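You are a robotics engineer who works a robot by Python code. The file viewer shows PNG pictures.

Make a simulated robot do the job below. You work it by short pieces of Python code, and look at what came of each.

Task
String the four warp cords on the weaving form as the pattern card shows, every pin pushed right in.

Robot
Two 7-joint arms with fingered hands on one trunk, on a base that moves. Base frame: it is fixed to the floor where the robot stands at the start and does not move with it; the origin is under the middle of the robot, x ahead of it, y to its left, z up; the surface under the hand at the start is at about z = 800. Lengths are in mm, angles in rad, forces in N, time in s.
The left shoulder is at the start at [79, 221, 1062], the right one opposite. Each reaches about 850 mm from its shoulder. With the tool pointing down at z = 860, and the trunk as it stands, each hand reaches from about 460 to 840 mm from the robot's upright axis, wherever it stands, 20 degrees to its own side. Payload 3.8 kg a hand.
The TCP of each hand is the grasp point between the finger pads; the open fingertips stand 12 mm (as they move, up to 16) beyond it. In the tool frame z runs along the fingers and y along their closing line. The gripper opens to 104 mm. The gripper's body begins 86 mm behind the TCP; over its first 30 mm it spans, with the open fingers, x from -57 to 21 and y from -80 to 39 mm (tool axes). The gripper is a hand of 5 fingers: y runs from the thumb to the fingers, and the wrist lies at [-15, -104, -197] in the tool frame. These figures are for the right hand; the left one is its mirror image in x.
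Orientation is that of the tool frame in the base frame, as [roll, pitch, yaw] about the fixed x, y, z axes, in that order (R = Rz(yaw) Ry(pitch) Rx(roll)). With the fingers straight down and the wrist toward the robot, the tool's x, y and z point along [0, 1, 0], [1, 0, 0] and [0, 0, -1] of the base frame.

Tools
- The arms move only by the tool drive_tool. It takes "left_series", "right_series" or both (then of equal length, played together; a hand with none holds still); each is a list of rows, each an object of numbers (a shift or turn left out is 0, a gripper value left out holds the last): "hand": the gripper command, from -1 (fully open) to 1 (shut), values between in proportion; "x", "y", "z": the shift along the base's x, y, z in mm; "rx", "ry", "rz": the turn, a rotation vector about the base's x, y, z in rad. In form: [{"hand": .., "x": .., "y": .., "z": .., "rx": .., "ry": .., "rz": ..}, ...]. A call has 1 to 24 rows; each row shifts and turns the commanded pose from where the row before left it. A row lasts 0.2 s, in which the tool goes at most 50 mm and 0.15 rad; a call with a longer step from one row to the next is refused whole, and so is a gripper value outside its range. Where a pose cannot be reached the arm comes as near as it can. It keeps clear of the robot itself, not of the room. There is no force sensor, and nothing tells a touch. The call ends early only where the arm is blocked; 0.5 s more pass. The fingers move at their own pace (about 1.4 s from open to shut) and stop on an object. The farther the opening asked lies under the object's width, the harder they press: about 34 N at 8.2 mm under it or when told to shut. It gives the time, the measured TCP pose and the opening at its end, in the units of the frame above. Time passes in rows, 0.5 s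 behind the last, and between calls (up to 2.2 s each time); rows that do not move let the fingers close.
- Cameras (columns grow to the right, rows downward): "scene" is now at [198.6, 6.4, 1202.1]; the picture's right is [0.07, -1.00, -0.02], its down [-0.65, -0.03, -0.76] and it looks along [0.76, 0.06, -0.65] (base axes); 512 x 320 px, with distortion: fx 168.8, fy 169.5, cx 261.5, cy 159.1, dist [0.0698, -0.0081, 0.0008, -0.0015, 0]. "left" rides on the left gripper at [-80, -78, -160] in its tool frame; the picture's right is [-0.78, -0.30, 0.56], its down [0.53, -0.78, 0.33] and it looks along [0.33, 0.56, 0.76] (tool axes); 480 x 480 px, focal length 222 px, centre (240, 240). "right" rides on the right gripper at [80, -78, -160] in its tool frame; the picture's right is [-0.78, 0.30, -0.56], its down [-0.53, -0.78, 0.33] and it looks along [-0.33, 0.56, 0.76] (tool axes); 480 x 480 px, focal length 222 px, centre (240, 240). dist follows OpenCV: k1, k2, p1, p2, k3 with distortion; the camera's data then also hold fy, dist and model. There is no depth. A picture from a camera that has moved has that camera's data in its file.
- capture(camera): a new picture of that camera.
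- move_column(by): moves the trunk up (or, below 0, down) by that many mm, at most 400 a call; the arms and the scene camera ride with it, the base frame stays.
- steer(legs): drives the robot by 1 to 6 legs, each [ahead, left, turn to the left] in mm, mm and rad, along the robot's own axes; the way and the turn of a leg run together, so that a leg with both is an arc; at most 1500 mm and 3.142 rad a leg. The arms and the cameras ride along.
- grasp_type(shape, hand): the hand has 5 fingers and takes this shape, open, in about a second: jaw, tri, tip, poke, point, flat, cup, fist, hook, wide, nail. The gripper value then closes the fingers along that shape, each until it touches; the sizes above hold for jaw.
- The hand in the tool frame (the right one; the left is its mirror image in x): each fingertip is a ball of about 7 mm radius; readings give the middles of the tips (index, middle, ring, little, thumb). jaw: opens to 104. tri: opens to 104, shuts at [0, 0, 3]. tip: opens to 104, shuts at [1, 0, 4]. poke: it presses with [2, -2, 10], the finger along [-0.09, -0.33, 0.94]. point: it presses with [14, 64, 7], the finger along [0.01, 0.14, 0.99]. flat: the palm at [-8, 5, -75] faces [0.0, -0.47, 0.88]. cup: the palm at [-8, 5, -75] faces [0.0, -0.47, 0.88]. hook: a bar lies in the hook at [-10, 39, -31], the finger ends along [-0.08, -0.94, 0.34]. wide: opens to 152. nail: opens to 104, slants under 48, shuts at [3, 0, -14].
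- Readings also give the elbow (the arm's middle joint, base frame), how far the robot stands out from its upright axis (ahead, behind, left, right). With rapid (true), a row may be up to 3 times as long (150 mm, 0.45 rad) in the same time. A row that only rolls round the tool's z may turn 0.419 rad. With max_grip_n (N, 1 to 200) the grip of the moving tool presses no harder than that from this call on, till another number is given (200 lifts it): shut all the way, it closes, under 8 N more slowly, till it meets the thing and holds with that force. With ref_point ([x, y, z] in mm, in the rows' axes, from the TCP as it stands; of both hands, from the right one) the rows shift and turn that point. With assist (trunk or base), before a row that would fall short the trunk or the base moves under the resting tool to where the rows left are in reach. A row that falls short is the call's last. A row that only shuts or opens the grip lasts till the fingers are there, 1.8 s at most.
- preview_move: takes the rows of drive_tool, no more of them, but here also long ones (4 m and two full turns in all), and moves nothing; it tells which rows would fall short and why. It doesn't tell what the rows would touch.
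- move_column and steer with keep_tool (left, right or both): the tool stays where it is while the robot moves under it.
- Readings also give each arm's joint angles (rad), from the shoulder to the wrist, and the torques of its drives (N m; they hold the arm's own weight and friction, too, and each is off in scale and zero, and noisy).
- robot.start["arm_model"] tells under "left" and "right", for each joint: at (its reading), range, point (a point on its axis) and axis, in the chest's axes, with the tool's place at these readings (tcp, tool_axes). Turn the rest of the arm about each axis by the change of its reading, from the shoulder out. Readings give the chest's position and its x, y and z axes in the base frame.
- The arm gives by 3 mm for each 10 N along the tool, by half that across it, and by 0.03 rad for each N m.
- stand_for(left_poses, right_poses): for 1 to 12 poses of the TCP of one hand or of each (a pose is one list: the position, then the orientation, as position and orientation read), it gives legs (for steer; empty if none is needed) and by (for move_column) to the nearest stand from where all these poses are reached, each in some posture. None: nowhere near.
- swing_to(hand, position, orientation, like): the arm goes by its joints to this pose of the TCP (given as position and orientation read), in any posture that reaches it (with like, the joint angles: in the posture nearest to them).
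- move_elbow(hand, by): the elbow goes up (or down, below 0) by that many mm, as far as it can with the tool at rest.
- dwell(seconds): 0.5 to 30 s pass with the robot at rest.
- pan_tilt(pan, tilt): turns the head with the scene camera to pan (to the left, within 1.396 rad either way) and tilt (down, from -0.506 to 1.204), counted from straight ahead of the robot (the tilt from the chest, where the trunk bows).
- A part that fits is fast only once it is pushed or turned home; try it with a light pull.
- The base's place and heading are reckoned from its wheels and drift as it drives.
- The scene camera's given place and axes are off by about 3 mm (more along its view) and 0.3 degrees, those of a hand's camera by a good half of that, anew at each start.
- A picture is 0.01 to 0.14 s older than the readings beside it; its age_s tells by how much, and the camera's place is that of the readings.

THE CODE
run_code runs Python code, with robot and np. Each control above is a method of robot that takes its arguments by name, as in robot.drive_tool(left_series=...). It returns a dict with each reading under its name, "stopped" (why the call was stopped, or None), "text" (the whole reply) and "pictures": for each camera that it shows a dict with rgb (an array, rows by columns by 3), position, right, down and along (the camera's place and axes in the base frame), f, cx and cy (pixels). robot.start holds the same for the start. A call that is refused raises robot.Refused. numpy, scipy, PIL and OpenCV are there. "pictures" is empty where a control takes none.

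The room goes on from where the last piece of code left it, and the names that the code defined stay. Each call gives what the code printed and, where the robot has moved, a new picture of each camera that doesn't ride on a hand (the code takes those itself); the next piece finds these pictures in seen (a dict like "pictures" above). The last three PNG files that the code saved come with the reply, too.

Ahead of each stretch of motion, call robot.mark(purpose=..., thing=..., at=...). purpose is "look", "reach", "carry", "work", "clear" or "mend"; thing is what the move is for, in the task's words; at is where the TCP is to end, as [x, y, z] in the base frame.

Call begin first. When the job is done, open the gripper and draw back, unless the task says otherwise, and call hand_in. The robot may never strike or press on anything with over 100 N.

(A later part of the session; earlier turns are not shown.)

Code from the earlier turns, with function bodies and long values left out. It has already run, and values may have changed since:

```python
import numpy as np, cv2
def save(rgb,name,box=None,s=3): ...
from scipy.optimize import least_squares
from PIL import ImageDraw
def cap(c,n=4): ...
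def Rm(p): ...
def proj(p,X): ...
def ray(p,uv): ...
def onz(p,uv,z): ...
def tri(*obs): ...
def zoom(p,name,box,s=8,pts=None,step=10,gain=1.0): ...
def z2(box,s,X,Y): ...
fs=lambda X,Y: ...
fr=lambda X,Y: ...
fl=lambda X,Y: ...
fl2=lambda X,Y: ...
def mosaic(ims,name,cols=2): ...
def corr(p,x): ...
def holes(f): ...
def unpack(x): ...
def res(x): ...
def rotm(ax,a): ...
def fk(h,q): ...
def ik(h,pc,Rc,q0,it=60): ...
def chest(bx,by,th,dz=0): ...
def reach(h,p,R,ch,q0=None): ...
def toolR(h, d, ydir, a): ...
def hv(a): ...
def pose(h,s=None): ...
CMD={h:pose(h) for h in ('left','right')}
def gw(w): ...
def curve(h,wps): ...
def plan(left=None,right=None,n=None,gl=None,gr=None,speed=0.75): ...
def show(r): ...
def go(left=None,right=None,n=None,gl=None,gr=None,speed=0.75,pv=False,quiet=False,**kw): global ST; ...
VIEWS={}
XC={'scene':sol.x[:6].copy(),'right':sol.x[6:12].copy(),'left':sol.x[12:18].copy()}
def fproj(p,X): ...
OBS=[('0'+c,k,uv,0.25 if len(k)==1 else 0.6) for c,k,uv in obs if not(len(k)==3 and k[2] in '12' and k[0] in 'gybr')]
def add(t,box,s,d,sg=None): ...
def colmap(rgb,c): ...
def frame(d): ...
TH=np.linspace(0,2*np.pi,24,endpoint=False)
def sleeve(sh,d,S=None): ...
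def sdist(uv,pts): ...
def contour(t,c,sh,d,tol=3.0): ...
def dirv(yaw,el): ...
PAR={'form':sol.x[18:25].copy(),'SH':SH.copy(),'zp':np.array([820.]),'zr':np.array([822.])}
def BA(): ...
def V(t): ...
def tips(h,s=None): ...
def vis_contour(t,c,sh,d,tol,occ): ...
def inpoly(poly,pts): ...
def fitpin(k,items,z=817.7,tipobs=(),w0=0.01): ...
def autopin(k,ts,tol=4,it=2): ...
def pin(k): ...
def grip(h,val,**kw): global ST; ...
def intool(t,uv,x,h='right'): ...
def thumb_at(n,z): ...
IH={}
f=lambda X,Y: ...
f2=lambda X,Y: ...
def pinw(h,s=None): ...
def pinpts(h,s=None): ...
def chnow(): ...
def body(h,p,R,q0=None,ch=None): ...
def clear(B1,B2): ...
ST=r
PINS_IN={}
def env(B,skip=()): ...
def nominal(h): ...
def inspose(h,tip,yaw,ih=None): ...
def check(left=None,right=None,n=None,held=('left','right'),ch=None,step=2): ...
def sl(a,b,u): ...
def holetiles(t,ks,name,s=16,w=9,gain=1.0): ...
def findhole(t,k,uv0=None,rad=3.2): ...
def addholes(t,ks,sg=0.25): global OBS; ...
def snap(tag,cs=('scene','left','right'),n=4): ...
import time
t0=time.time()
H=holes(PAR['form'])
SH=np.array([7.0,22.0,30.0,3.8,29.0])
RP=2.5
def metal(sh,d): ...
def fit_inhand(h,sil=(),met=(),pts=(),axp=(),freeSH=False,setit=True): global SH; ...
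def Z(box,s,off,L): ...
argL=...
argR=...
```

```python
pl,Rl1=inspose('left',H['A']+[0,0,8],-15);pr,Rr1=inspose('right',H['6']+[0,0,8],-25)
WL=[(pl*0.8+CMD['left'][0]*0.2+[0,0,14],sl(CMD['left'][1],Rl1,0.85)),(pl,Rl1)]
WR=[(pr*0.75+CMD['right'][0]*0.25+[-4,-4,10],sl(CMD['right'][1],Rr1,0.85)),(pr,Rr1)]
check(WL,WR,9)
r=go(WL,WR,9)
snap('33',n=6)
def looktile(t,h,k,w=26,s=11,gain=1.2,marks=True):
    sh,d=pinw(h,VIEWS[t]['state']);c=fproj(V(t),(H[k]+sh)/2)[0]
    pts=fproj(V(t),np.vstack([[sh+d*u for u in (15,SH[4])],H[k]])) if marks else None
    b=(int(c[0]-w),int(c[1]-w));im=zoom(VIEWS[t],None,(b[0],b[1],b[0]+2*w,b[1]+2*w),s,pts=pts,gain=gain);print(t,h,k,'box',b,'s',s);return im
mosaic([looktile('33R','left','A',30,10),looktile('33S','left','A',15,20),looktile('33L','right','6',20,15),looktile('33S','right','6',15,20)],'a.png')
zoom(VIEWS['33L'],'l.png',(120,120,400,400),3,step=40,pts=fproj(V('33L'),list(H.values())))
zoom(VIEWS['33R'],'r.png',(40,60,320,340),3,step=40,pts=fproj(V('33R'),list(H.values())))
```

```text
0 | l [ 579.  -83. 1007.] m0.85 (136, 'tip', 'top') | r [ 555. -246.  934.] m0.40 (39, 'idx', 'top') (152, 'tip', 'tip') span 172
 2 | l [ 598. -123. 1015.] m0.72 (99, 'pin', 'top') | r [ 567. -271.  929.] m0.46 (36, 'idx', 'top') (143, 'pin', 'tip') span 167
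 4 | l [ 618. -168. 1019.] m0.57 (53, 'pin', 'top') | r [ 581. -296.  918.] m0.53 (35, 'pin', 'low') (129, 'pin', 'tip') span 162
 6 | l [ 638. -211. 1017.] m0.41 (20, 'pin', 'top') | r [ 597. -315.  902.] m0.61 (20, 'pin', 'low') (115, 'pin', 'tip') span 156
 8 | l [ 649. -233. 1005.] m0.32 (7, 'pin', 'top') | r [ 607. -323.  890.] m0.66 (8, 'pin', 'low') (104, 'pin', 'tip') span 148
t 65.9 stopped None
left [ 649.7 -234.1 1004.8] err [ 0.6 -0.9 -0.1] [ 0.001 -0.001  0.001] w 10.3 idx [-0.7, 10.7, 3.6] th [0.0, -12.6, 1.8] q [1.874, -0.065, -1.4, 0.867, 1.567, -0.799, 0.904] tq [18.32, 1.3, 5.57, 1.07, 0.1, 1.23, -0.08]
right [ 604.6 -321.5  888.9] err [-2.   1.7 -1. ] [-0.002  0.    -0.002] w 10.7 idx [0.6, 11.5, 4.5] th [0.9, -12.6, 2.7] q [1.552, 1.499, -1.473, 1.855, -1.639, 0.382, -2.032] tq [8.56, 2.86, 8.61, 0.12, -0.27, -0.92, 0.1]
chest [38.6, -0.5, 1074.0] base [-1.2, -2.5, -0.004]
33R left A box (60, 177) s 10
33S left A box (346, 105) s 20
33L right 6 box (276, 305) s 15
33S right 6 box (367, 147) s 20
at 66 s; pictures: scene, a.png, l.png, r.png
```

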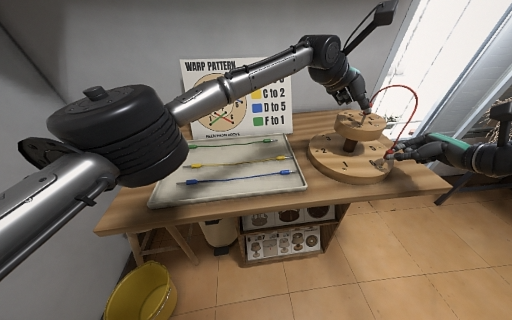

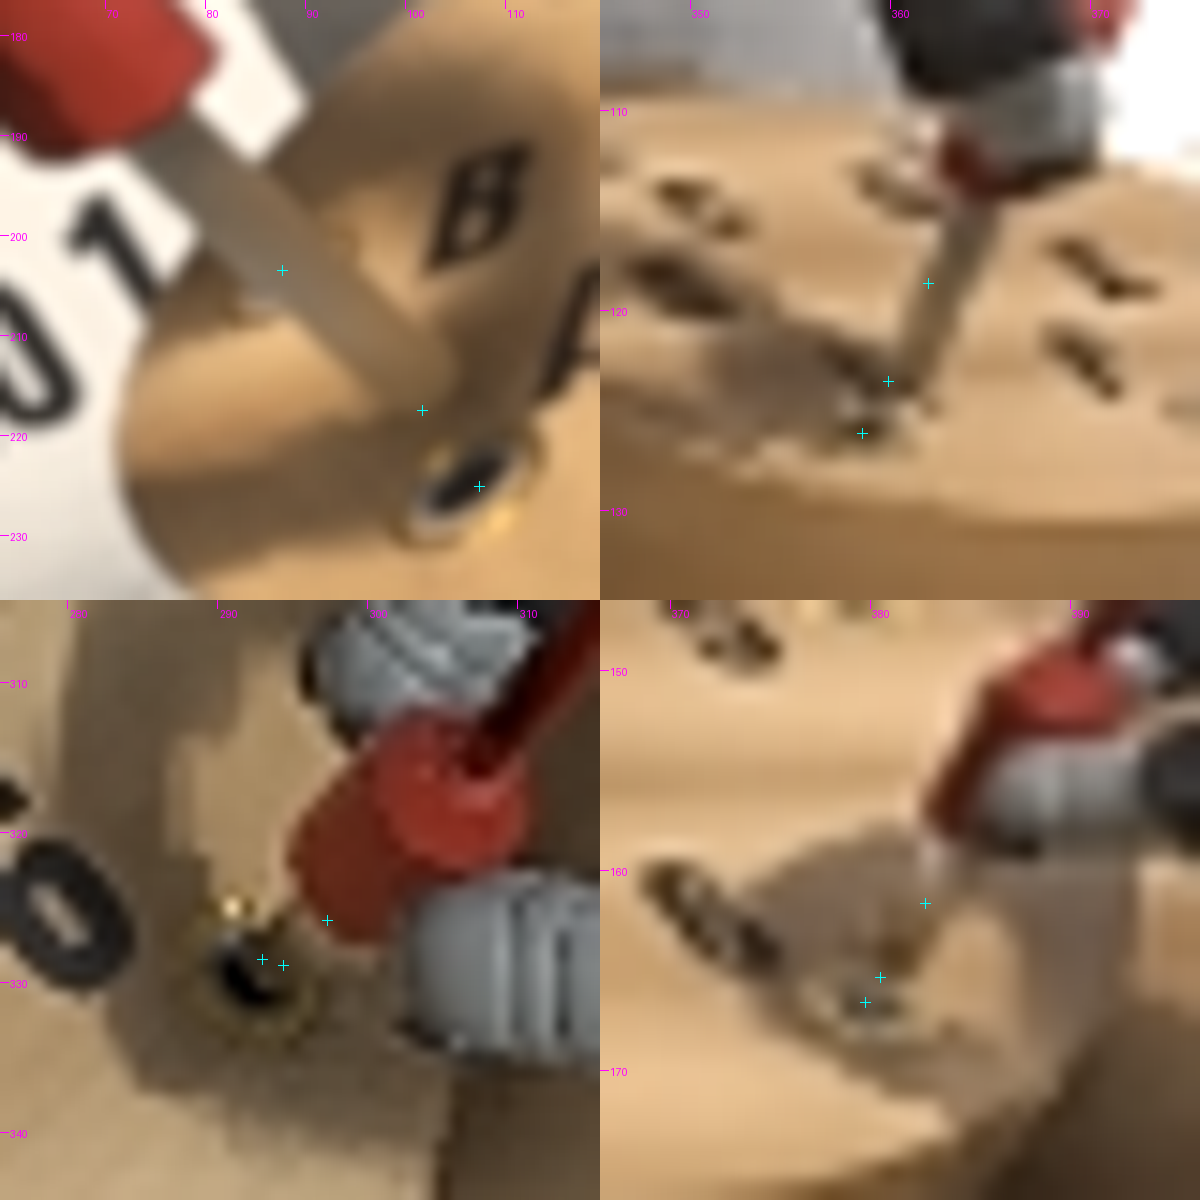

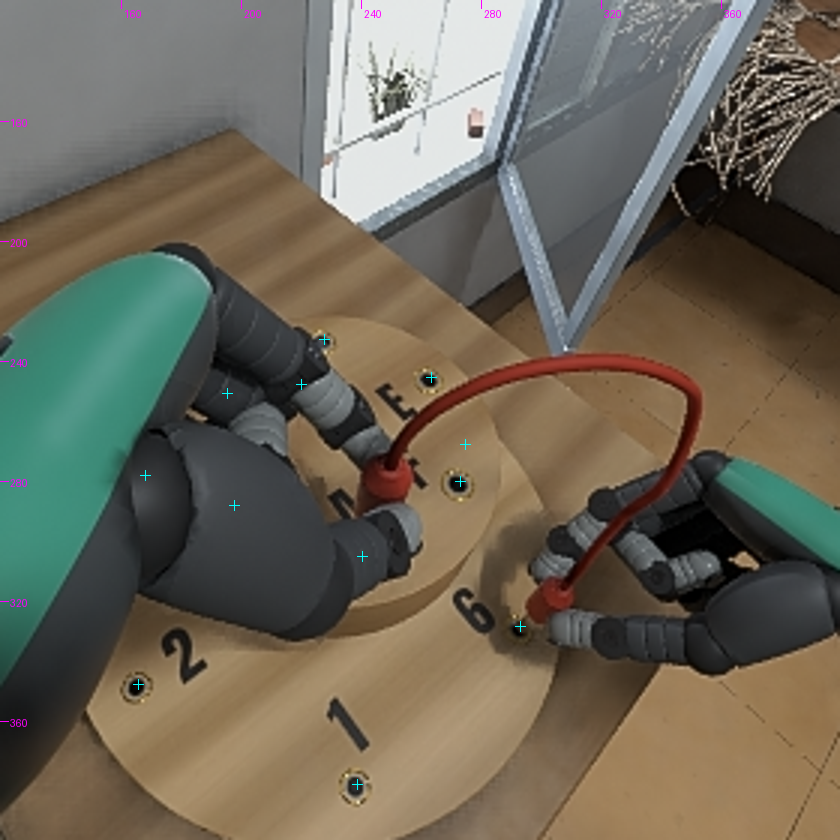

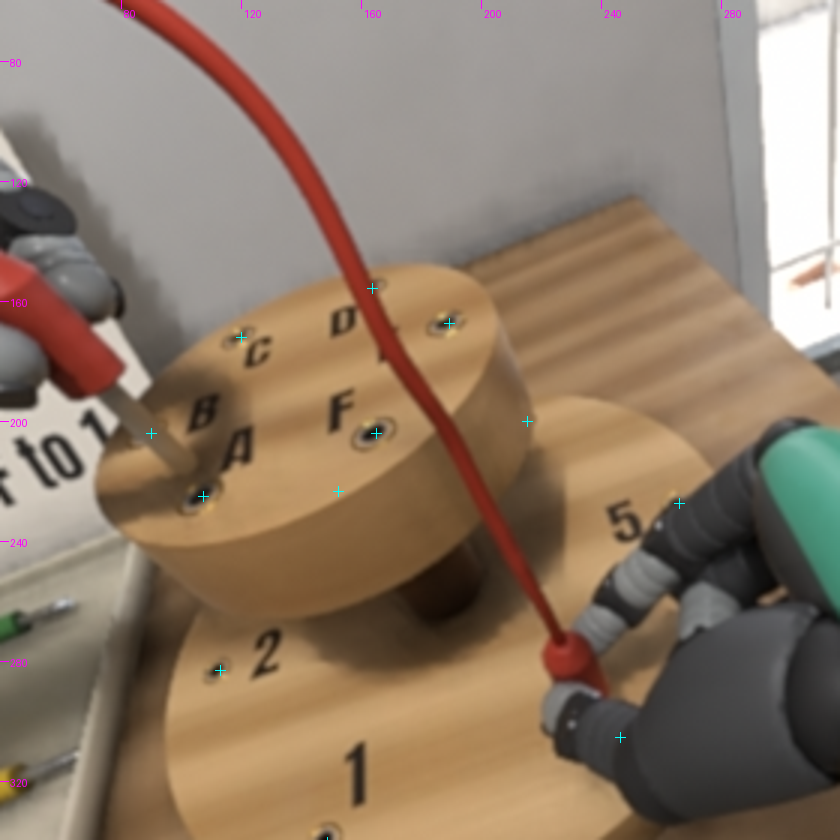

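```python
def tie(t,ks,extra={},sg=0.25,verbose=True):
    PAR['v'+t]=np.zeros(6);ob={}
    for it in range(2):
        ob={k:findhole(t,k) for k in ks};ob={k:v for k,v in ob.items() if v is not None};ob.update(extra)
        X=np.array([H[k] for k in ob]);U=np.array(list(ob.values()));c0=XC[VIEWS[t]['cam']]
        def f(x):return np.concatenate([((fproj(corr(VIEWS[t],c0+x),X)-U)/sg).ravel(),x/[.8,.8,.8,.002,.002,.002]])
        s=least_squares(f,np.zeros(6),x_scale=[1,1,1,.002,.002,.002],loss='soft_l1');PAR['v'+t]=s.x
    if verbose:print(t,s.x,dict(zip(ob,(fproj(V(t),X)-U).round(1).tolist())))
tie('33L','DEF12');tie('33R','ACEF2');tie('33S','C12F6',sg=0.35)
def off(h,k,s=None):
    sh,d=pinw(h,s);tip=sh+d*SH[4];print(h,k,'tip-hole',(tip-H[k]).round(1),'shoulder-hole',(sh-H[k]).round(1),'tilt',np.degrees(d[:2]).round(1));return tip-H[k]
argL2=dict(sil=[('33R',Z((60,177),10,(0,0),[(185,0),(216,55),(195,92),(110,150),(55,165),(10,135)]))]+argL['sil'][1:],
 met=[('33R',Z((60,177),10,(0,0),[(125,158),(160,197),(200,238),(290,325),(192,105),(255,162),(310,215),(400,305)]))],
 axp=[('33S',z2((346,105),20,972-600,225),0.3),('33S',z2((346,105),20,925-600,340),0.3)])
fit_inhand('left',**argL2);off('left','A')
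argR2=dict(sil=[('33L',Z((276,305),15,(0,600),[(380,728),(330,780),(288,850),(300,905),(350,945),(395,935),(530,810),(510,860),(430,708)]))]+argR['sil'][1:],
 pts=[('33S',29,z2((367,147),20,895-600,972-600),0.6)])
fit_inhand('right',**argR2);off('right','6')
```

```text
33L [ 0.891 -1.177 -0.36   0.001  0.001  0.   ] {'D': [1.0, -0.2], 'E': [-0.1, -0.0], 'F': [-0.0, -0.0], '1': [-0.1, 0.0], '2': [0.0, 0.1]}
33R [ 0.569  0.152 -0.501  0.     0.003 -0.001] {'A': [-0.2, 0.7], 'C': [0.2, -0.2], 'E': [-0.0, -0.0], 'F': [0.0, -0.2], '2': [0.1, 0.1]}
33S [ 0.059  0.008 -0.02   0.     0.     0.   ] {'C': [0.1, 0.0], '1': [0.1, 0.0], '2': [-0.3, -0.1], 'F': [0.2, 0.2], '6': [-0.1, -0.2]}
left sh [ 8.3 -0.8 13.8] tip [27.2 -1.5 36.7] sd [0.6 0.8 0.5] a,b [50.5 -1.3] grip at 14.0 off [-0.3  0.4  0.2] SH [ 6.9 23.2 30.8  4.  29.7] 
 res [ 0.8 -0.7  0.3  0.5  0.3 -0.1  0.4  0.3  0.8  1.1  0.6 -0.6  0.2  1.4  1.7  1.2  2.   2.3  2.3  0.6  1.5  1.8  1.9  1.1  0.4  0.4 -0.1  0.1]
left A tip-hole [ 0.2 -3.3  7.9] shoulder-hole [ 0.9 -2.2 37.6] tilt [-1.3 -2. ]
right sh [-9.3  0.2 12.5] tip [-32.5   1.   31.1] sd [1.  1.4 0.9] a,b [38.9  1.6] grip at 13.4 off [0.4 0.4 0.4] SH [ 6.9 23.2 30.8  4.  29.7] 
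 res [ 0.9  0.8  0.2  0.2 -0.1 -1.2  1.1  0.5  1.2  0.5 -0.9  0.9  0.3 -0.2  0.  -0.  -0.6  0.8 -0.7 -0.5  0.4  0.2  0.6]
right 6 tip-hole [-0.6  0.5  7.2] shoulder-hole [-1.2  1.3 37. ] tilt [ 1.2 -1.5]
at 66 s; pictures: none, as the robot has not moved
```

```python
robot.mark(purpose='carry',thing='red warp cord pin into hole A',at=list(CMD['left'][0]+[0,3,-38]))
p0=CMD['left'][0].copy();Rl1=CMD['left'][1]
r=go(left=[(p0+[-0.3,2.8,-4],Rl1),(p0+[-0.3,2.8,-18],Rl1)],n=6)
snap('34',n=4);tie('34R','CEF2');tie('34S','C12F',sg=0.35);off('left','A')
mosaic([looktile('34R','left','A',30,10),looktile('34S','left','A',15,20),zoom(VIEWS['33L'],None,(230,265,265,302),16,gain=1.3),zoom(VIEWS['34L'],None,(230,265,265,302),16,gain=1.3)],'a.png')
```

```text
t 67.5 stopped None
left [ 648.7 -231.7  986.3] err [-0.1 -1.3 -0.6] [-0.001 -0.003  0.004] w 10.4 idx [-0.7, 10.7, 3.6] th [-0.6, -14.0, 2.7] q [1.857, -0.038, -1.442, 0.909, 1.564, -0.757, 0.927] tq [16.84, 0.33, 5.52, 0.77, 0.1, 0.81, -0.21]
right [ 604.3 -321.5  889.2] err [-2.3  1.7 -0.7] [-0.002  0.    -0.002] w 10.7 idx [0.6, 11.5, 4.5] th [0.9, -12.6, 2.7] q [1.552, 1.499, -1.473, 1.855, -1.642, 0.382, -2.03] tq [8.29, 2.13, 8.68, -0.13, -0.19, -0.99, 0.08]
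chest [38.3, -0.5, 1074.2] base [-1.2, -2.5, -0.004]
34R [ 0.806 -0.131 -0.143 -0.001  0.002 -0.001] {'C': [0.1, -0.0], 'E': [0.0, -0.0], 'F': [-0.1, -0.1], '2': [0.1, 0.2]}
34S [ 0.071  0.123 -0.075 -0.     0.     0.   ] {'C': [-0.4, -0.0], '1': [-0.0, -0.1], '2': [-0.0, 0.0], 'F': [0.7, 0.2]}
left A tip-hole [ -0.7  -0.9 -10.6] shoulder-hole [-0.1  0.1 19.1] tilt [-1.2 -2.1]
34R left A box (67, 186) s 10
34S left A box (344, 108) s 20
at 67 s; pictures: scene, a.png
```

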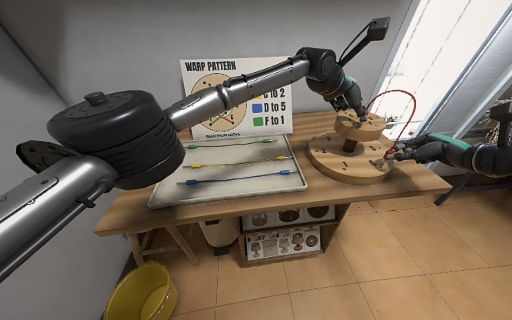

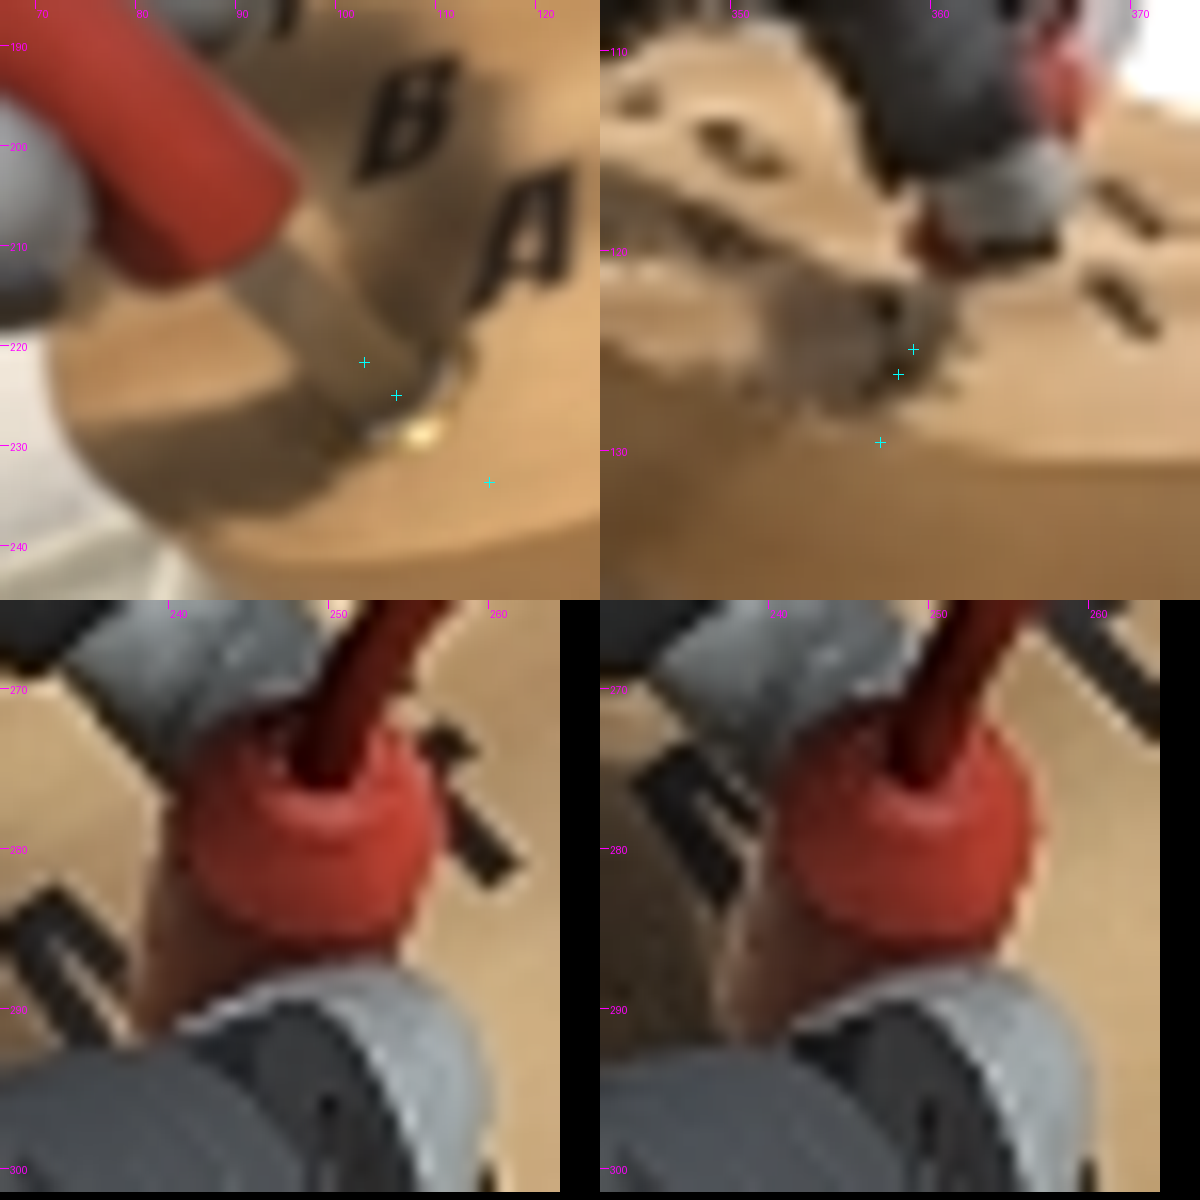

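```python
robot.mark(purpose='work',thing='red pin: push home in hole A',at=list(CMD['left'][0]+[0,0,-21]))
r=go(left=[(CMD['left'][0]+[0,0,-20.5],Rl1)],n=6,max_grip_n=25)
snap('35',n=4);tie('35R','CEF2');tie('35S','12',sg=0.35);off('left','A')
mosaic([looktile('35R','left','A',30,10),looktile('35S','left','A',15,20),zoom(VIEWS['34L'],None,(230,265,265,302),16,gain=1.3),zoom(VIEWS['35L'],None,(230,265,265,302),16,gain=1.3)],'a.png')
```

```text
t 69.1 stopped None
left [ 649.6 -232.1  970.9] err [ 0.8 -1.7  4.5] [-0.006 -0.003  0.003] w 9.8 idx [-0.7, 10.7, 3.6] th [-1.7, -11.4, 2.7] q [1.827, -0.03, -1.449, 0.923, 1.543, -0.73, 0.93] tq [13.17, 0.85, 2.8, 0.99, -0.2, -0.54, -0.37]
right [ 604.3 -321.7  890. ] err [-2.3  1.5  0.1] [-0.002  0.    -0.002] w 12.1 idx [0.6, 11.5, 4.5] th [-0.5, -12.0, 2.4] q [1.552, 1.499, -1.473, 1.855, -1.642, 0.382, -2.03] tq [9.18, 3.09, 8.63, -0.05, -0.14, -0.92, 0.03]
chest [38.9, 0.1, 1075.1] base [-1.2, -2.5, -0.004]
35R [ 0.715 -1.584  0.073  0.     0.001 -0.   ] {'C': [0.1, -0.0], 'E': [-0.1, 0.0], 'F': [0.0, -0.1], '2': [0.0, 0.1]}
35S [ 0.112  0.002 -0.038 -0.     0.    -0.   ] {'1': [0.1, -0.1], '2': [0.0, 0.1]}
left A tip-hole [  0.3  -1.6 -26. ] shoulder-hole [ 0.8 -0.4  3.8] tilt [-1.1 -2.4]
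35R left A box (75, 192) s 10
35S left A box (343, 110) s 20
at 69 s; pictures: scene, a.png
```

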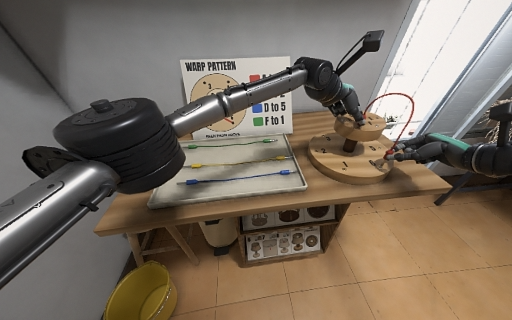

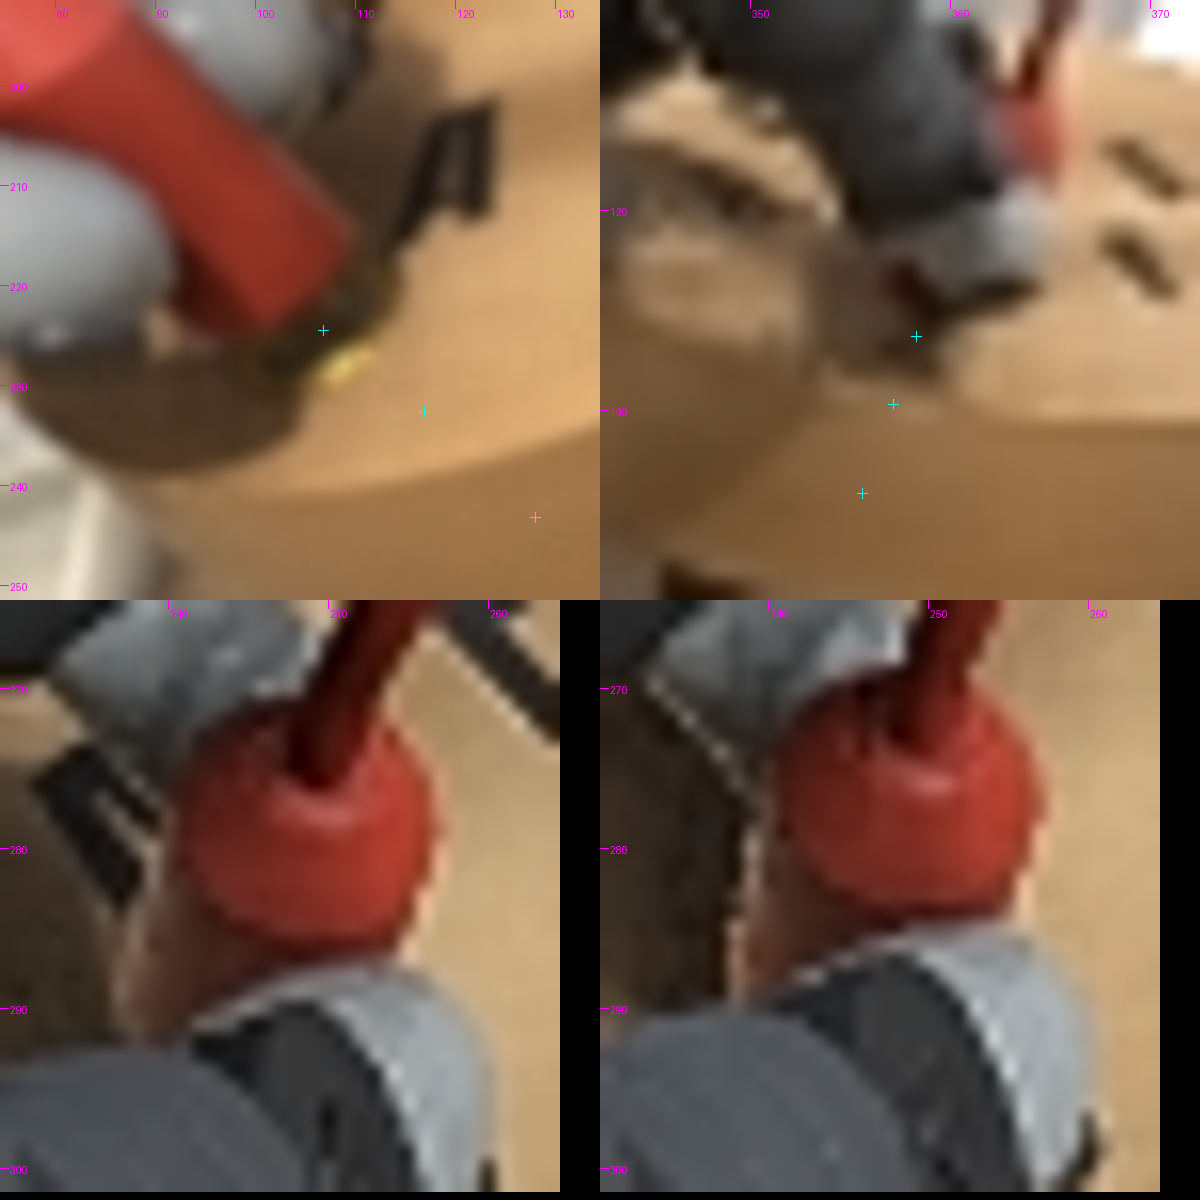

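```python
r=go(left=[(CMD['left'][0]+[0,0.6,-6],Rl1)],n=3,max_grip_n=30)
snap('36',n=4);tie('36R','CEF2');off('left','A')
def seat(t,k,z=0):return fproj(V(t),sleeve(H[k]+[0,0,z],np.array([0,0,-1.]))[:24:2])
mosaic([zoom(VIEWS[t],None,(75,192,135,252),10,pts=seat(t,'A'),gain=1.3) for t in ('35R','36R')]+[zoom(VIEWS[t],None,(230,265,265,302),16,gain=1.3) for t in ('35L','36L')],'a.png')
```

```text
t 70.0 stopped None
left [ 648.8 -231.1  965.8] err [-0.  -1.3  5.4] [-0.006 -0.003  0.003] w 9.0 idx [-2.3, 11.6, 3.6] th [-1.7, -11.4, 2.7] q [1.817, -0.03, -1.45, 0.922, 1.539, -0.723, 0.927] tq [12.96, 1.15, 2.72, 0.7, -0.37, -0.49, -0.39]
right [ 604.  -321.8  890.4] err [-2.6  1.4  0.5] [-0.002 -0.001 -0.001] w 12.1 idx [0.6, 11.5, 4.5] th [-0.5, -12.0, 2.4] q [1.552, 1.499, -1.473, 1.855, -1.642, 0.382, -2.03] tq [8.67, 2.93, 8.88, -0.13, -0.2, -0.95, 0.05]
chest [38.6, 0.2, 1075.2] base [-1.2, -2.5, -0.004]
36R [ 0.595 -1.511 -0.039  0.001  0.001 -0.   ] {'C': [0.0, -0.1], 'E': [-0.1, -0.0], 'F': [0.0, -0.0], '2': [0.1, 0.1]}
left A tip-hole [ -0.5  -0.6 -31.1] shoulder-hole [ 0.   0.6 -1.3] tilt [-1.1 -2.4]
at 70 s; pictures: scene, a.png
```

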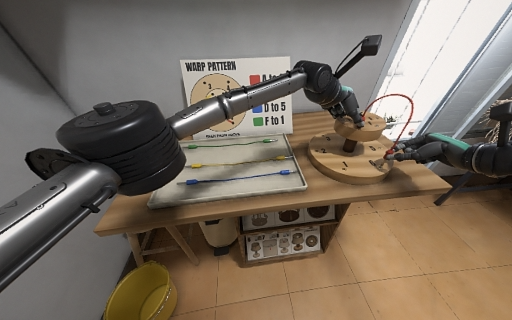

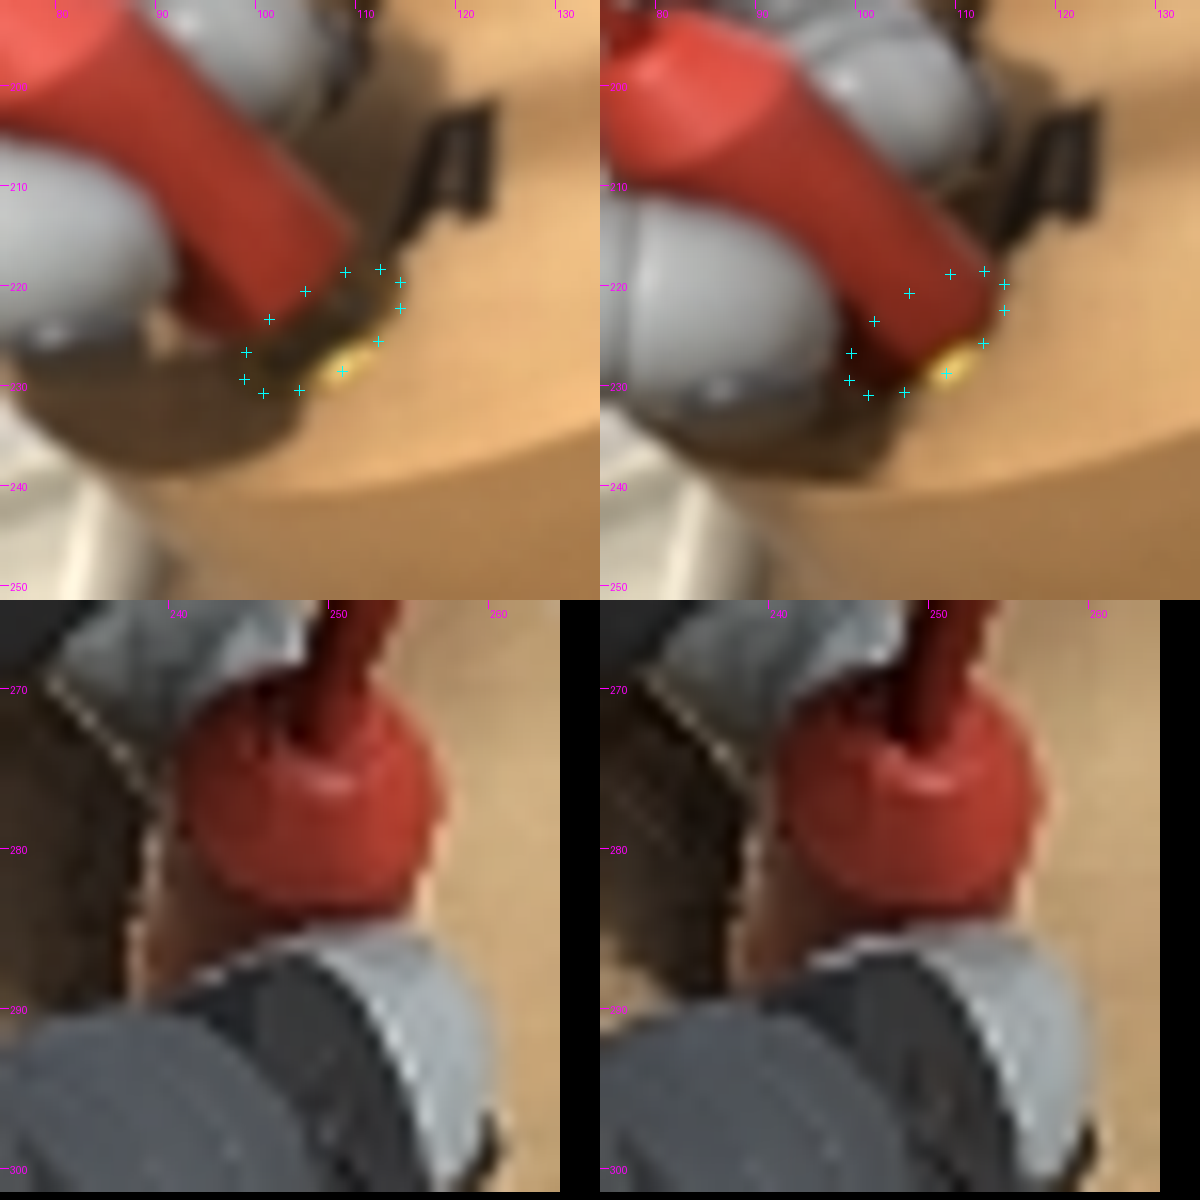

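```python
r=go(left=[(CMD['left'][0]+[0,0,-4],Rl1)],n=2)
snap('37',n=4);tie('37R','CEF2');off('left','A')
mosaic([zoom(VIEWS[t],None,(75,192,135,252),10,pts=seat(t,'A'),gain=1.3) for t in ('36R','37R')]+[zoom(VIEWS[t],None,(230,265,265,302),16,gain=1.3) for t in ('36L','37L')],'a.png')
```

```text
t 70.7 stopped None
left [ 647.7 -230.7  964.8] err [-1.1 -0.9  8.4] [-0.01  -0.006  0.003] w 9.1 idx [-1.7, 11.0, 4.4] th [-1.7, -11.4, 2.7] q [1.812, -0.028, -1.45, 0.925, 1.536, -0.717, 0.929] tq [10.59, 0.78, 1.26, 0.49, -0.44, -1.41, -0.59]
right [ 604.9 -322.2  890.2] err [-1.7  1.   0.3] [-0.002 -0.001 -0.001] w 12.1 idx [0.6, 11.5, 4.5] th [-0.5, -12.0, 2.4] q [1.552, 1.499, -1.473, 1.855, -1.642, 0.382, -2.03] tq [8.34, 2.2, 8.73, -0.26, -0.18, -1.01, 0.05]
chest [38.8, -0.5, 1073.6] base [-1.2, -2.5, -0.004]
37R [ 0.388 -0.151 -0.108 -0.001  0.002 -0.   ] {'C': [0.1, -0.1], 'E': [0.0, 0.0], 'F': [-0.1, -0.1], '2': [0.1, 0.2]}
left A tip-hole [ -1.5  -0.4 -32.1] shoulder-hole [-1.   1.  -2.3] tilt [-1.  -2.6]
at 71 s; pictures: scene, a.png
```

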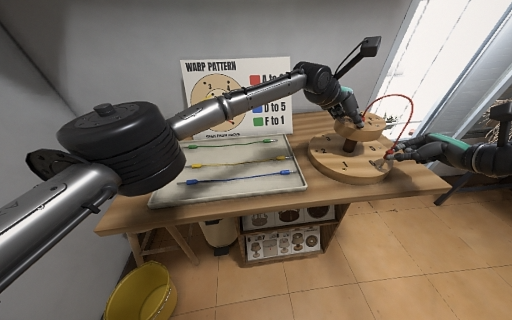

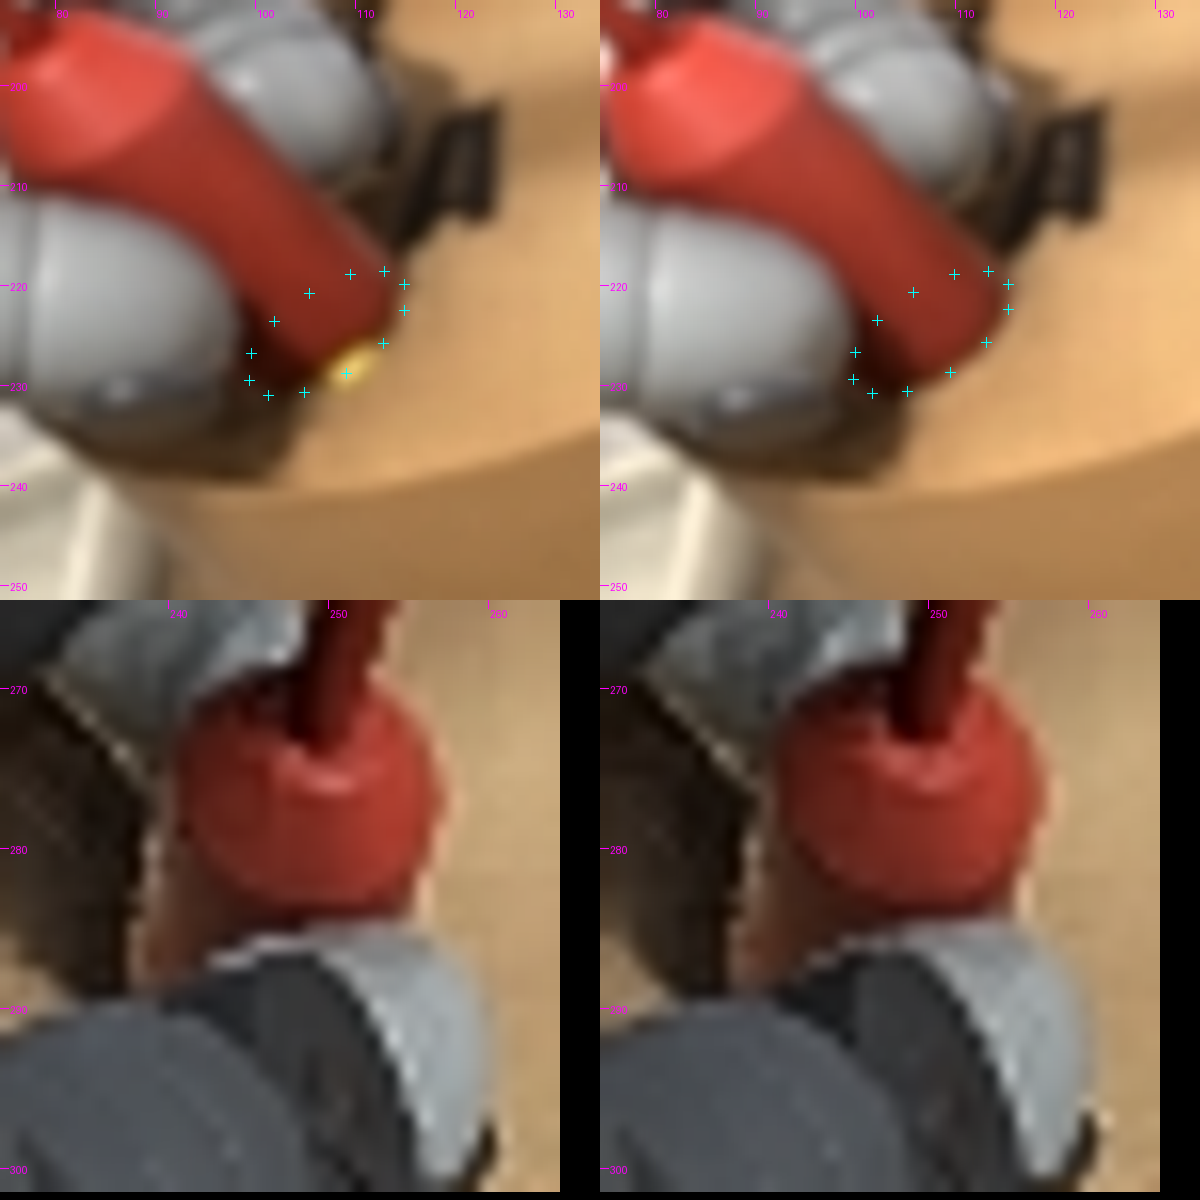

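```python
robot.mark(purpose='work',thing='red pin in hole A: light pull',at=[648,-231,968])
pa=CMD['left'][0].copy();pa[2]=969.0
r=go(left=[(pa,Rl1)],n=3)
snap('38',n=4);tie('38R','CEF2');off('left','A')
mosaic([zoom(VIEWS[t],None,(75,192,135,252),10,pts=seat(t,'A'),gain=1.3) for t in ('37R','38R')]+[looktile('38L','right','6',20,15),looktile('38S','right','6',15,20)],'a.png')
tie('38L','DEF12');tie('38S','12',sg=.35);off('right','6')
```

```text
t 71.5 stopped None
left [ 649.6 -232.4  966.5] err [ 0.8 -2.6 -2.5] [-0.001  0.002  0.002] w 8.4 idx [-1.7, 11.0, 4.4] th [0.3, -12.1, 1.8] q [1.82, -0.03, -1.445, 0.925, 1.536, -0.737, 0.93] tq [20.89, 1.7, 7.69, 0.56, -0.05, 1.64, 0.01]
right [ 604.3 -321.8  889.7] err [-2.3  1.4 -0.2] [-0.002  0.    -0.002] w 12.0 idx [0.6, 11.5, 4.5] th [0.2, -12.3, 2.0] q [1.553, 1.499, -1.473, 1.857, -1.642, 0.384, -2.03] tq [9.15, 3.18, 8.84, 0.11, -0.14, -0.91, 0.03]
chest [40.2, -0.9, 1073.6] base [-1.2, -2.5, -0.004]
38R [ 0.83   0.597  0.506 -0.001  0.002 -0.   ] {'C': [0.0, -0.0], 'E': [0.0, 0.0], 'F': [-0.0, 0.0], '2': [0.1, 0.0]}
left A tip-hole [  0.   -1.6 -30.4] shoulder-hole [ 0.7 -0.6 -0.7] tilt [-1.4 -2. ]
38L right 6 box (286, 294) s 15
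38S right 6 box (367, 147) s 20
38L [ 1.235 -1.263 -0.256  0.001  0.001 -0.   ] {'D': [0.2, -0.1], 'E': [-0.0, -0.0], 'F': [-0.0, -0.1], '1': [-0.0, -0.0], '2': [-0.0, 0.1]}
38S [-0.034  0.098 -0.009 -0.    -0.     0.   ] {'1': [0.1, 0.0], '2': [-0.1, 0.0]}
right 6 tip-hole [-0.9  0.2  8. ] shoulder-hole [-1.5  1.  37.8] tilt [ 1.2 -1.5]
at 72 s; pictures: scene, a.png
```

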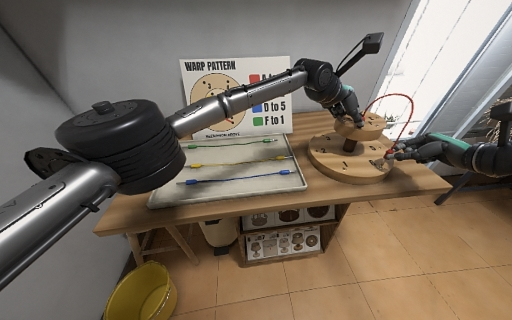

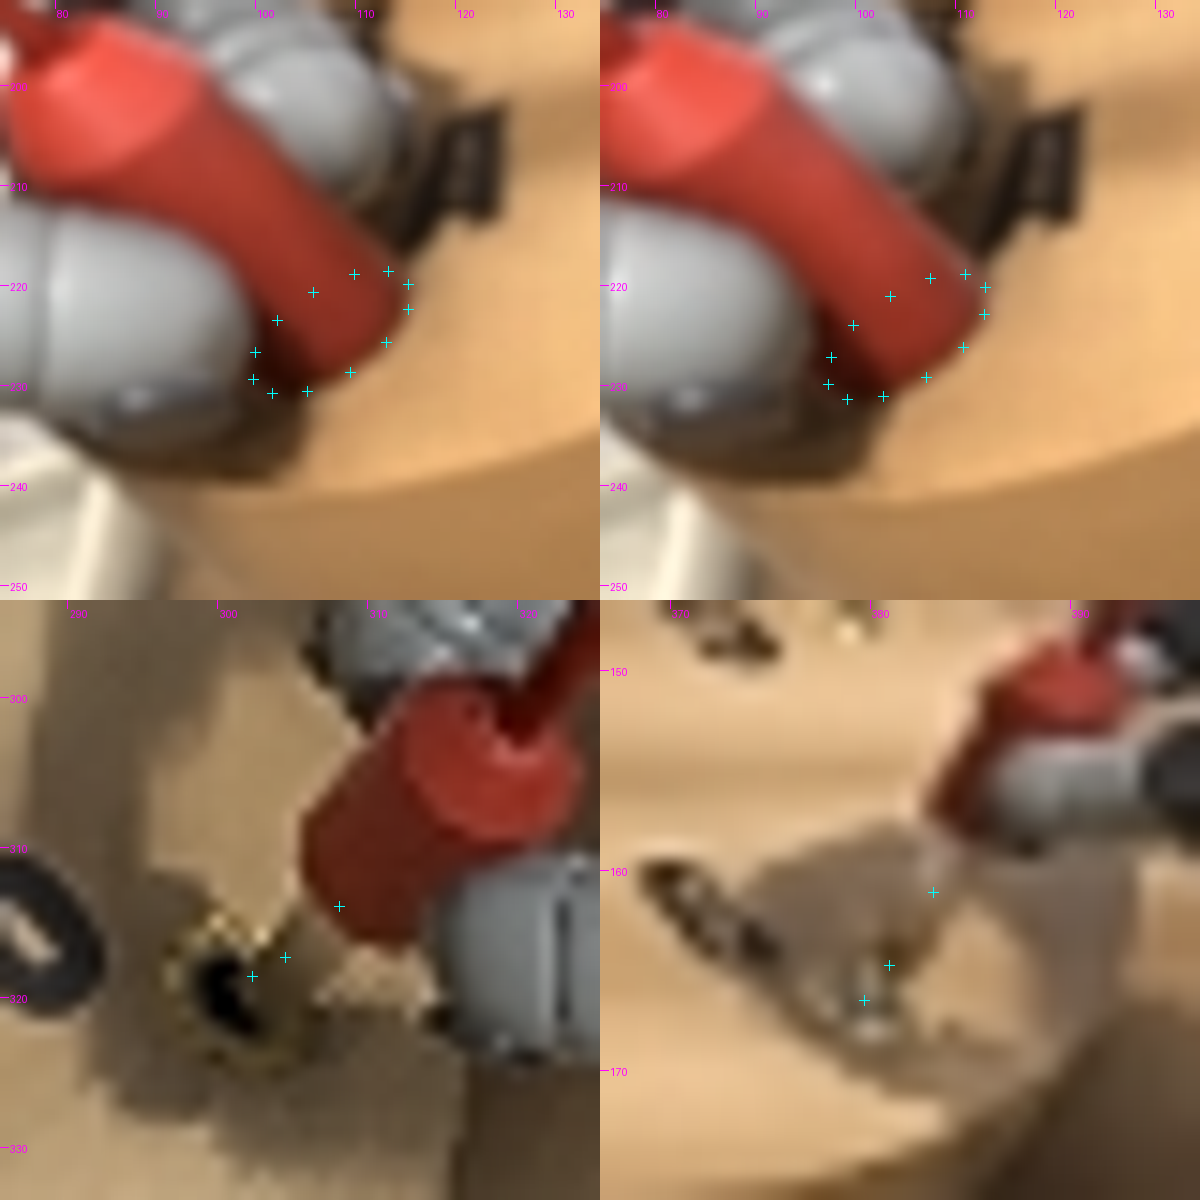

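```python
robot.mark(purpose='clear',thing='red pin in hole A',at=[640,-200,1000])
pa[2]=966.5;pa[1]-=1
r=go(left=[(pa,Rl1)],n=1,quiet=True)
r=grip('left',gw(32))
r=go(left=[(pa-Rl1[:,2]*40+[0,0,5],Rl1)],n=4)
PINS_IN['A']=1
snap('39',n=6);tie('39R','CEF2');tie('39L','DEF12');tie('39S','12F',sg=.35);off('right','6')
mosaic([zoom(VIEWS[t],None,(75,192,135,252),10,pts=seat(t,'A'),gain=1.3) for t in ('39R',)]+[zoom(VIEWS['39R'],None,(215,262,250,299),16,gain=1.3),looktile('39L','right','6',20,15,gain=1.6),looktile('39S','right','6',15,20,gain=1.3)],'a.png')
```

```text
t 73.7 stopped None
left [ 649.5 -231.3  967.6] err [ 0.7 -0.5  1.1] [-0.001 -0.     0.004] w 33.2 idx [-0.2, 23.7, 4.3] th [0.0, -25.1, 3.0] q [1.82, -0.035, -1.443, 0.916, 1.536, -0.737, 0.927] tq [17.95, 0.4, 6.08, 1.17, 0.13, 1.11, -0.1]
right [ 605.1 -322.3  889.5] err [-1.5  0.9 -0.4] [-0.002  0.    -0.002] w 12.0 idx [0.6, 11.5, 4.5] th [0.2, -12.3, 2.0] q [1.552, 1.499, -1.473, 1.855, -1.642, 0.382, -2.03] tq [8.67, 2.93, 8.65, -0.06, -0.18, -0.97, 0.08]
chest [39.6, -0.4, 1074.6] base [-1.2, -2.5, -0.004]
t 75.0 stopped None
left [ 655.6 -205.3 1001.1] err [ 0.1 -0.3 -0.2] [-0.001 -0.     0.004] w 33.2 idx [-0.8, 23.3, 4.2] th [0.0, -25.1, 3.0] q [1.881, 0.031, -1.426, 0.955, 1.6, -0.789, 0.897] tq [17.78, 0.38, 6.46, 0.42, 0.27, 1.04, -0.15]
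right [ 605.1 -322.4  889.6] err [-1.5  0.8 -0.3] [-0.002  0.    -0.002] w 12.0 idx [0.6, 11.5, 4.5] th [0.2, -12.3, 2.0] q [1.555, 1.503, -1.471, 1.859, -1.641, 0.386, -2.03] tq [8.44, 2.16, 8.59, -0.23, -0.23, -0.96, 0.1]
chest [41.3, -0.2, 1072.7] base [-1.2, -2.5, -0.004]
39R [-0.326 -0.229  0.532  0.     0.002 -0.   ] {'C': [0.1, -0.0], 'E': [-0.1, 0.0], 'F': [-0.2, -0.0], '2': [0.2, 0.0]}
39L [ 0.198 -1.839  0.512  0.002  0.001 -0.002] {'D': [-0.1, -0.0], 'E': [0.0, 0.1], 'F': [-0.1, -0.1], '1': [0.0, -0.0], '2': [0.2, 0.0]}
39S [-0.008 -0.124 -0.161  0.001  0.     0.   ] {'1': [-0.2, -0.1], '2': [-0.2, 0.2], 'F': [0.7, -0.1]}
right 6 tip-hole [-0.1 -0.4  7.9] shoulder-hole [-0.7  0.4 37.7] tilt [ 1.2 -1.5]
39L right 6 box (293, 298) s 15
39S right 6 box (367, 146) s 20
at 75 s; pictures: scene, a.png
```

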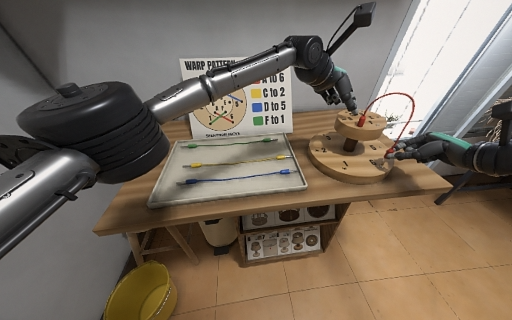

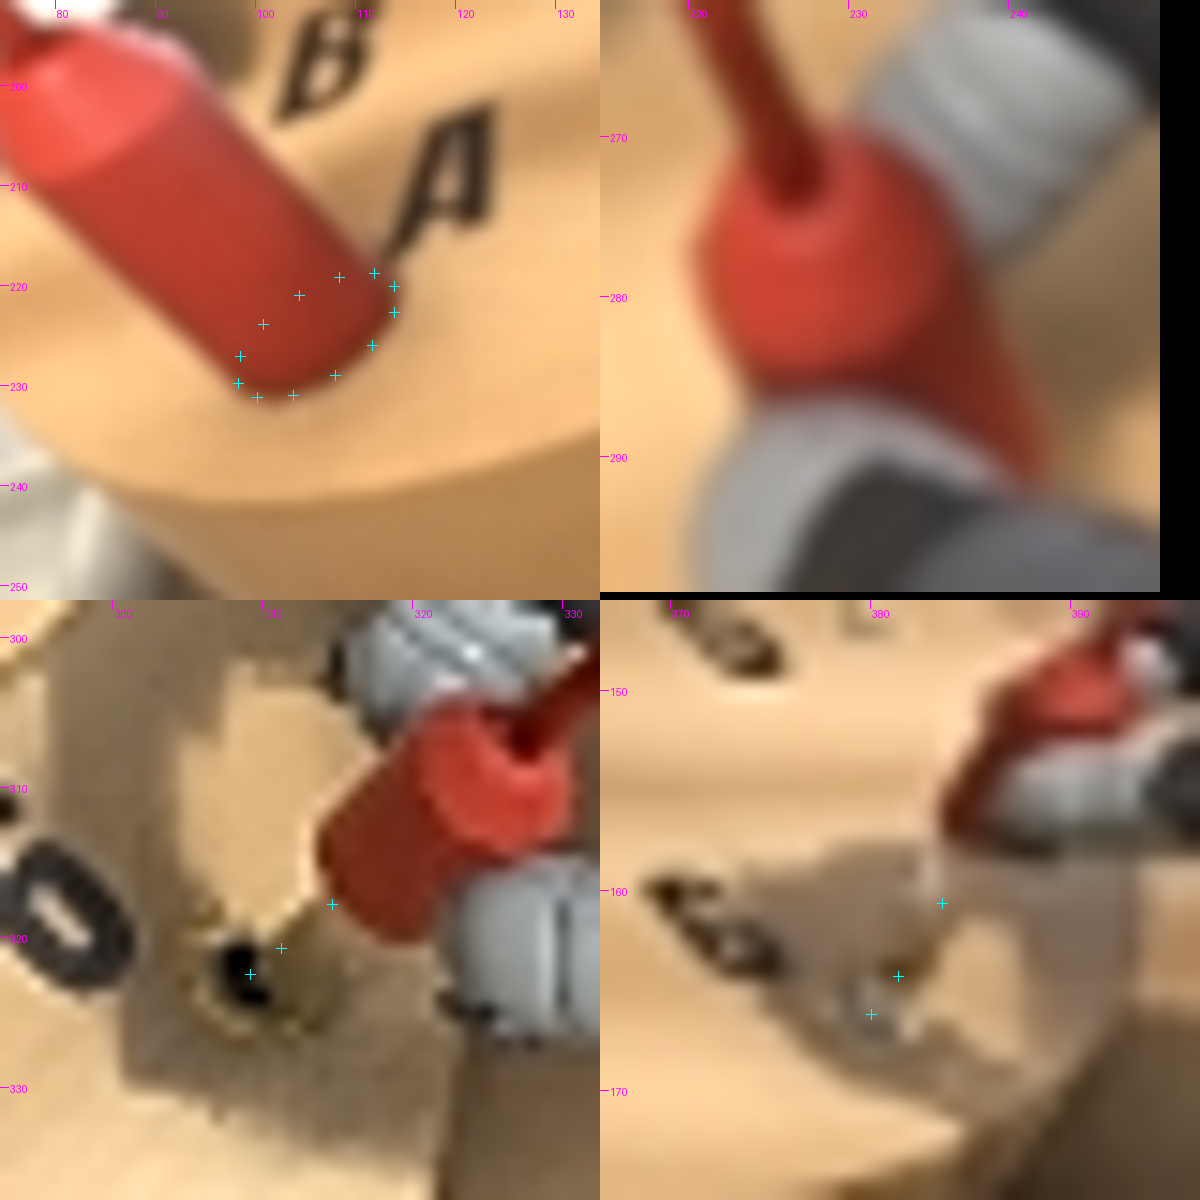

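```python
robot.mark(purpose='carry',thing='red warp cord pin into hole 6',at=list(CMD['right'][0]+[0,0,-38]))
p0=CMD['right'][0].copy();Rr1=CMD['right'][1]
r=go(right=[(p0+[0.9,0,-4],Rr1),(p0+[0.9,0,-20],Rr1)],n=6,max_grip_n=25)
snap('40',n=4);tie('40L','DEF12');tie('40S','12',sg=.35);off('right','6')
mosaic([zoom(VIEWS[t],None,(215,262,250,299),16,gain=1.3) for t in ('39R','40R')]+[looktile('40L','right','6',20,15,gain=1.6),looktile('40S','right','6',15,20,gain=1.3)],'a.png')
```

```text
t 76.6 stopped None
left [ 655.1 -205.7 1001. ] err [-0.4 -0.7 -0.3] [-0.001 -0.     0.004] w 33.2 idx [-0.8, 23.3, 4.2] th [0.0, -25.1, 3.0] q [1.88, 0.03, -1.426, 0.953, 1.6, -0.789, 0.897] tq [18.05, 0.79, 6.22, 0.65, 0.2, 1.09, -0.12]
right [ 605.7 -322.2  871.6] err [-1.8  1.   1.7] [-0.002 -0.001 -0.001] w 11.1 idx [0.6, 11.5, 4.5] th [0.5, -11.9, 2.1] q [1.522, 1.485, -1.487, 1.836, -1.651, 0.339, -2.037] tq [7.33, 2.82, 7.28, 0.02, -0.37, -0.44, -0.01]
chest [41.0, -0.2, 1072.8] base [-1.2, -2.5, -0.004]
40L [ 0.213 -1.935  0.451  0.002  0.    -0.002] {'D': [-0.0, -0.1], 'E': [0.0, 0.1], 'F': [-0.1, -0.2], '1': [0.1, -0.0], '2': [0.1, 0.1]}
40S [-0.144 -0.046  0.066  0.    -0.001 -0.   ] {'1': [-0.0, -0.1], '2': [-0.1, 0.1]}
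right 6 tip-hole [  0.5  -0.3 -10.1] shoulder-hole [-0.1  0.6 19.7] tilt [ 1.3 -1.6]
40L right 6 box (290, 300) s 15
40S right 6 box (366, 148) s 20
at 77 s; pictures: scene, a.png
```

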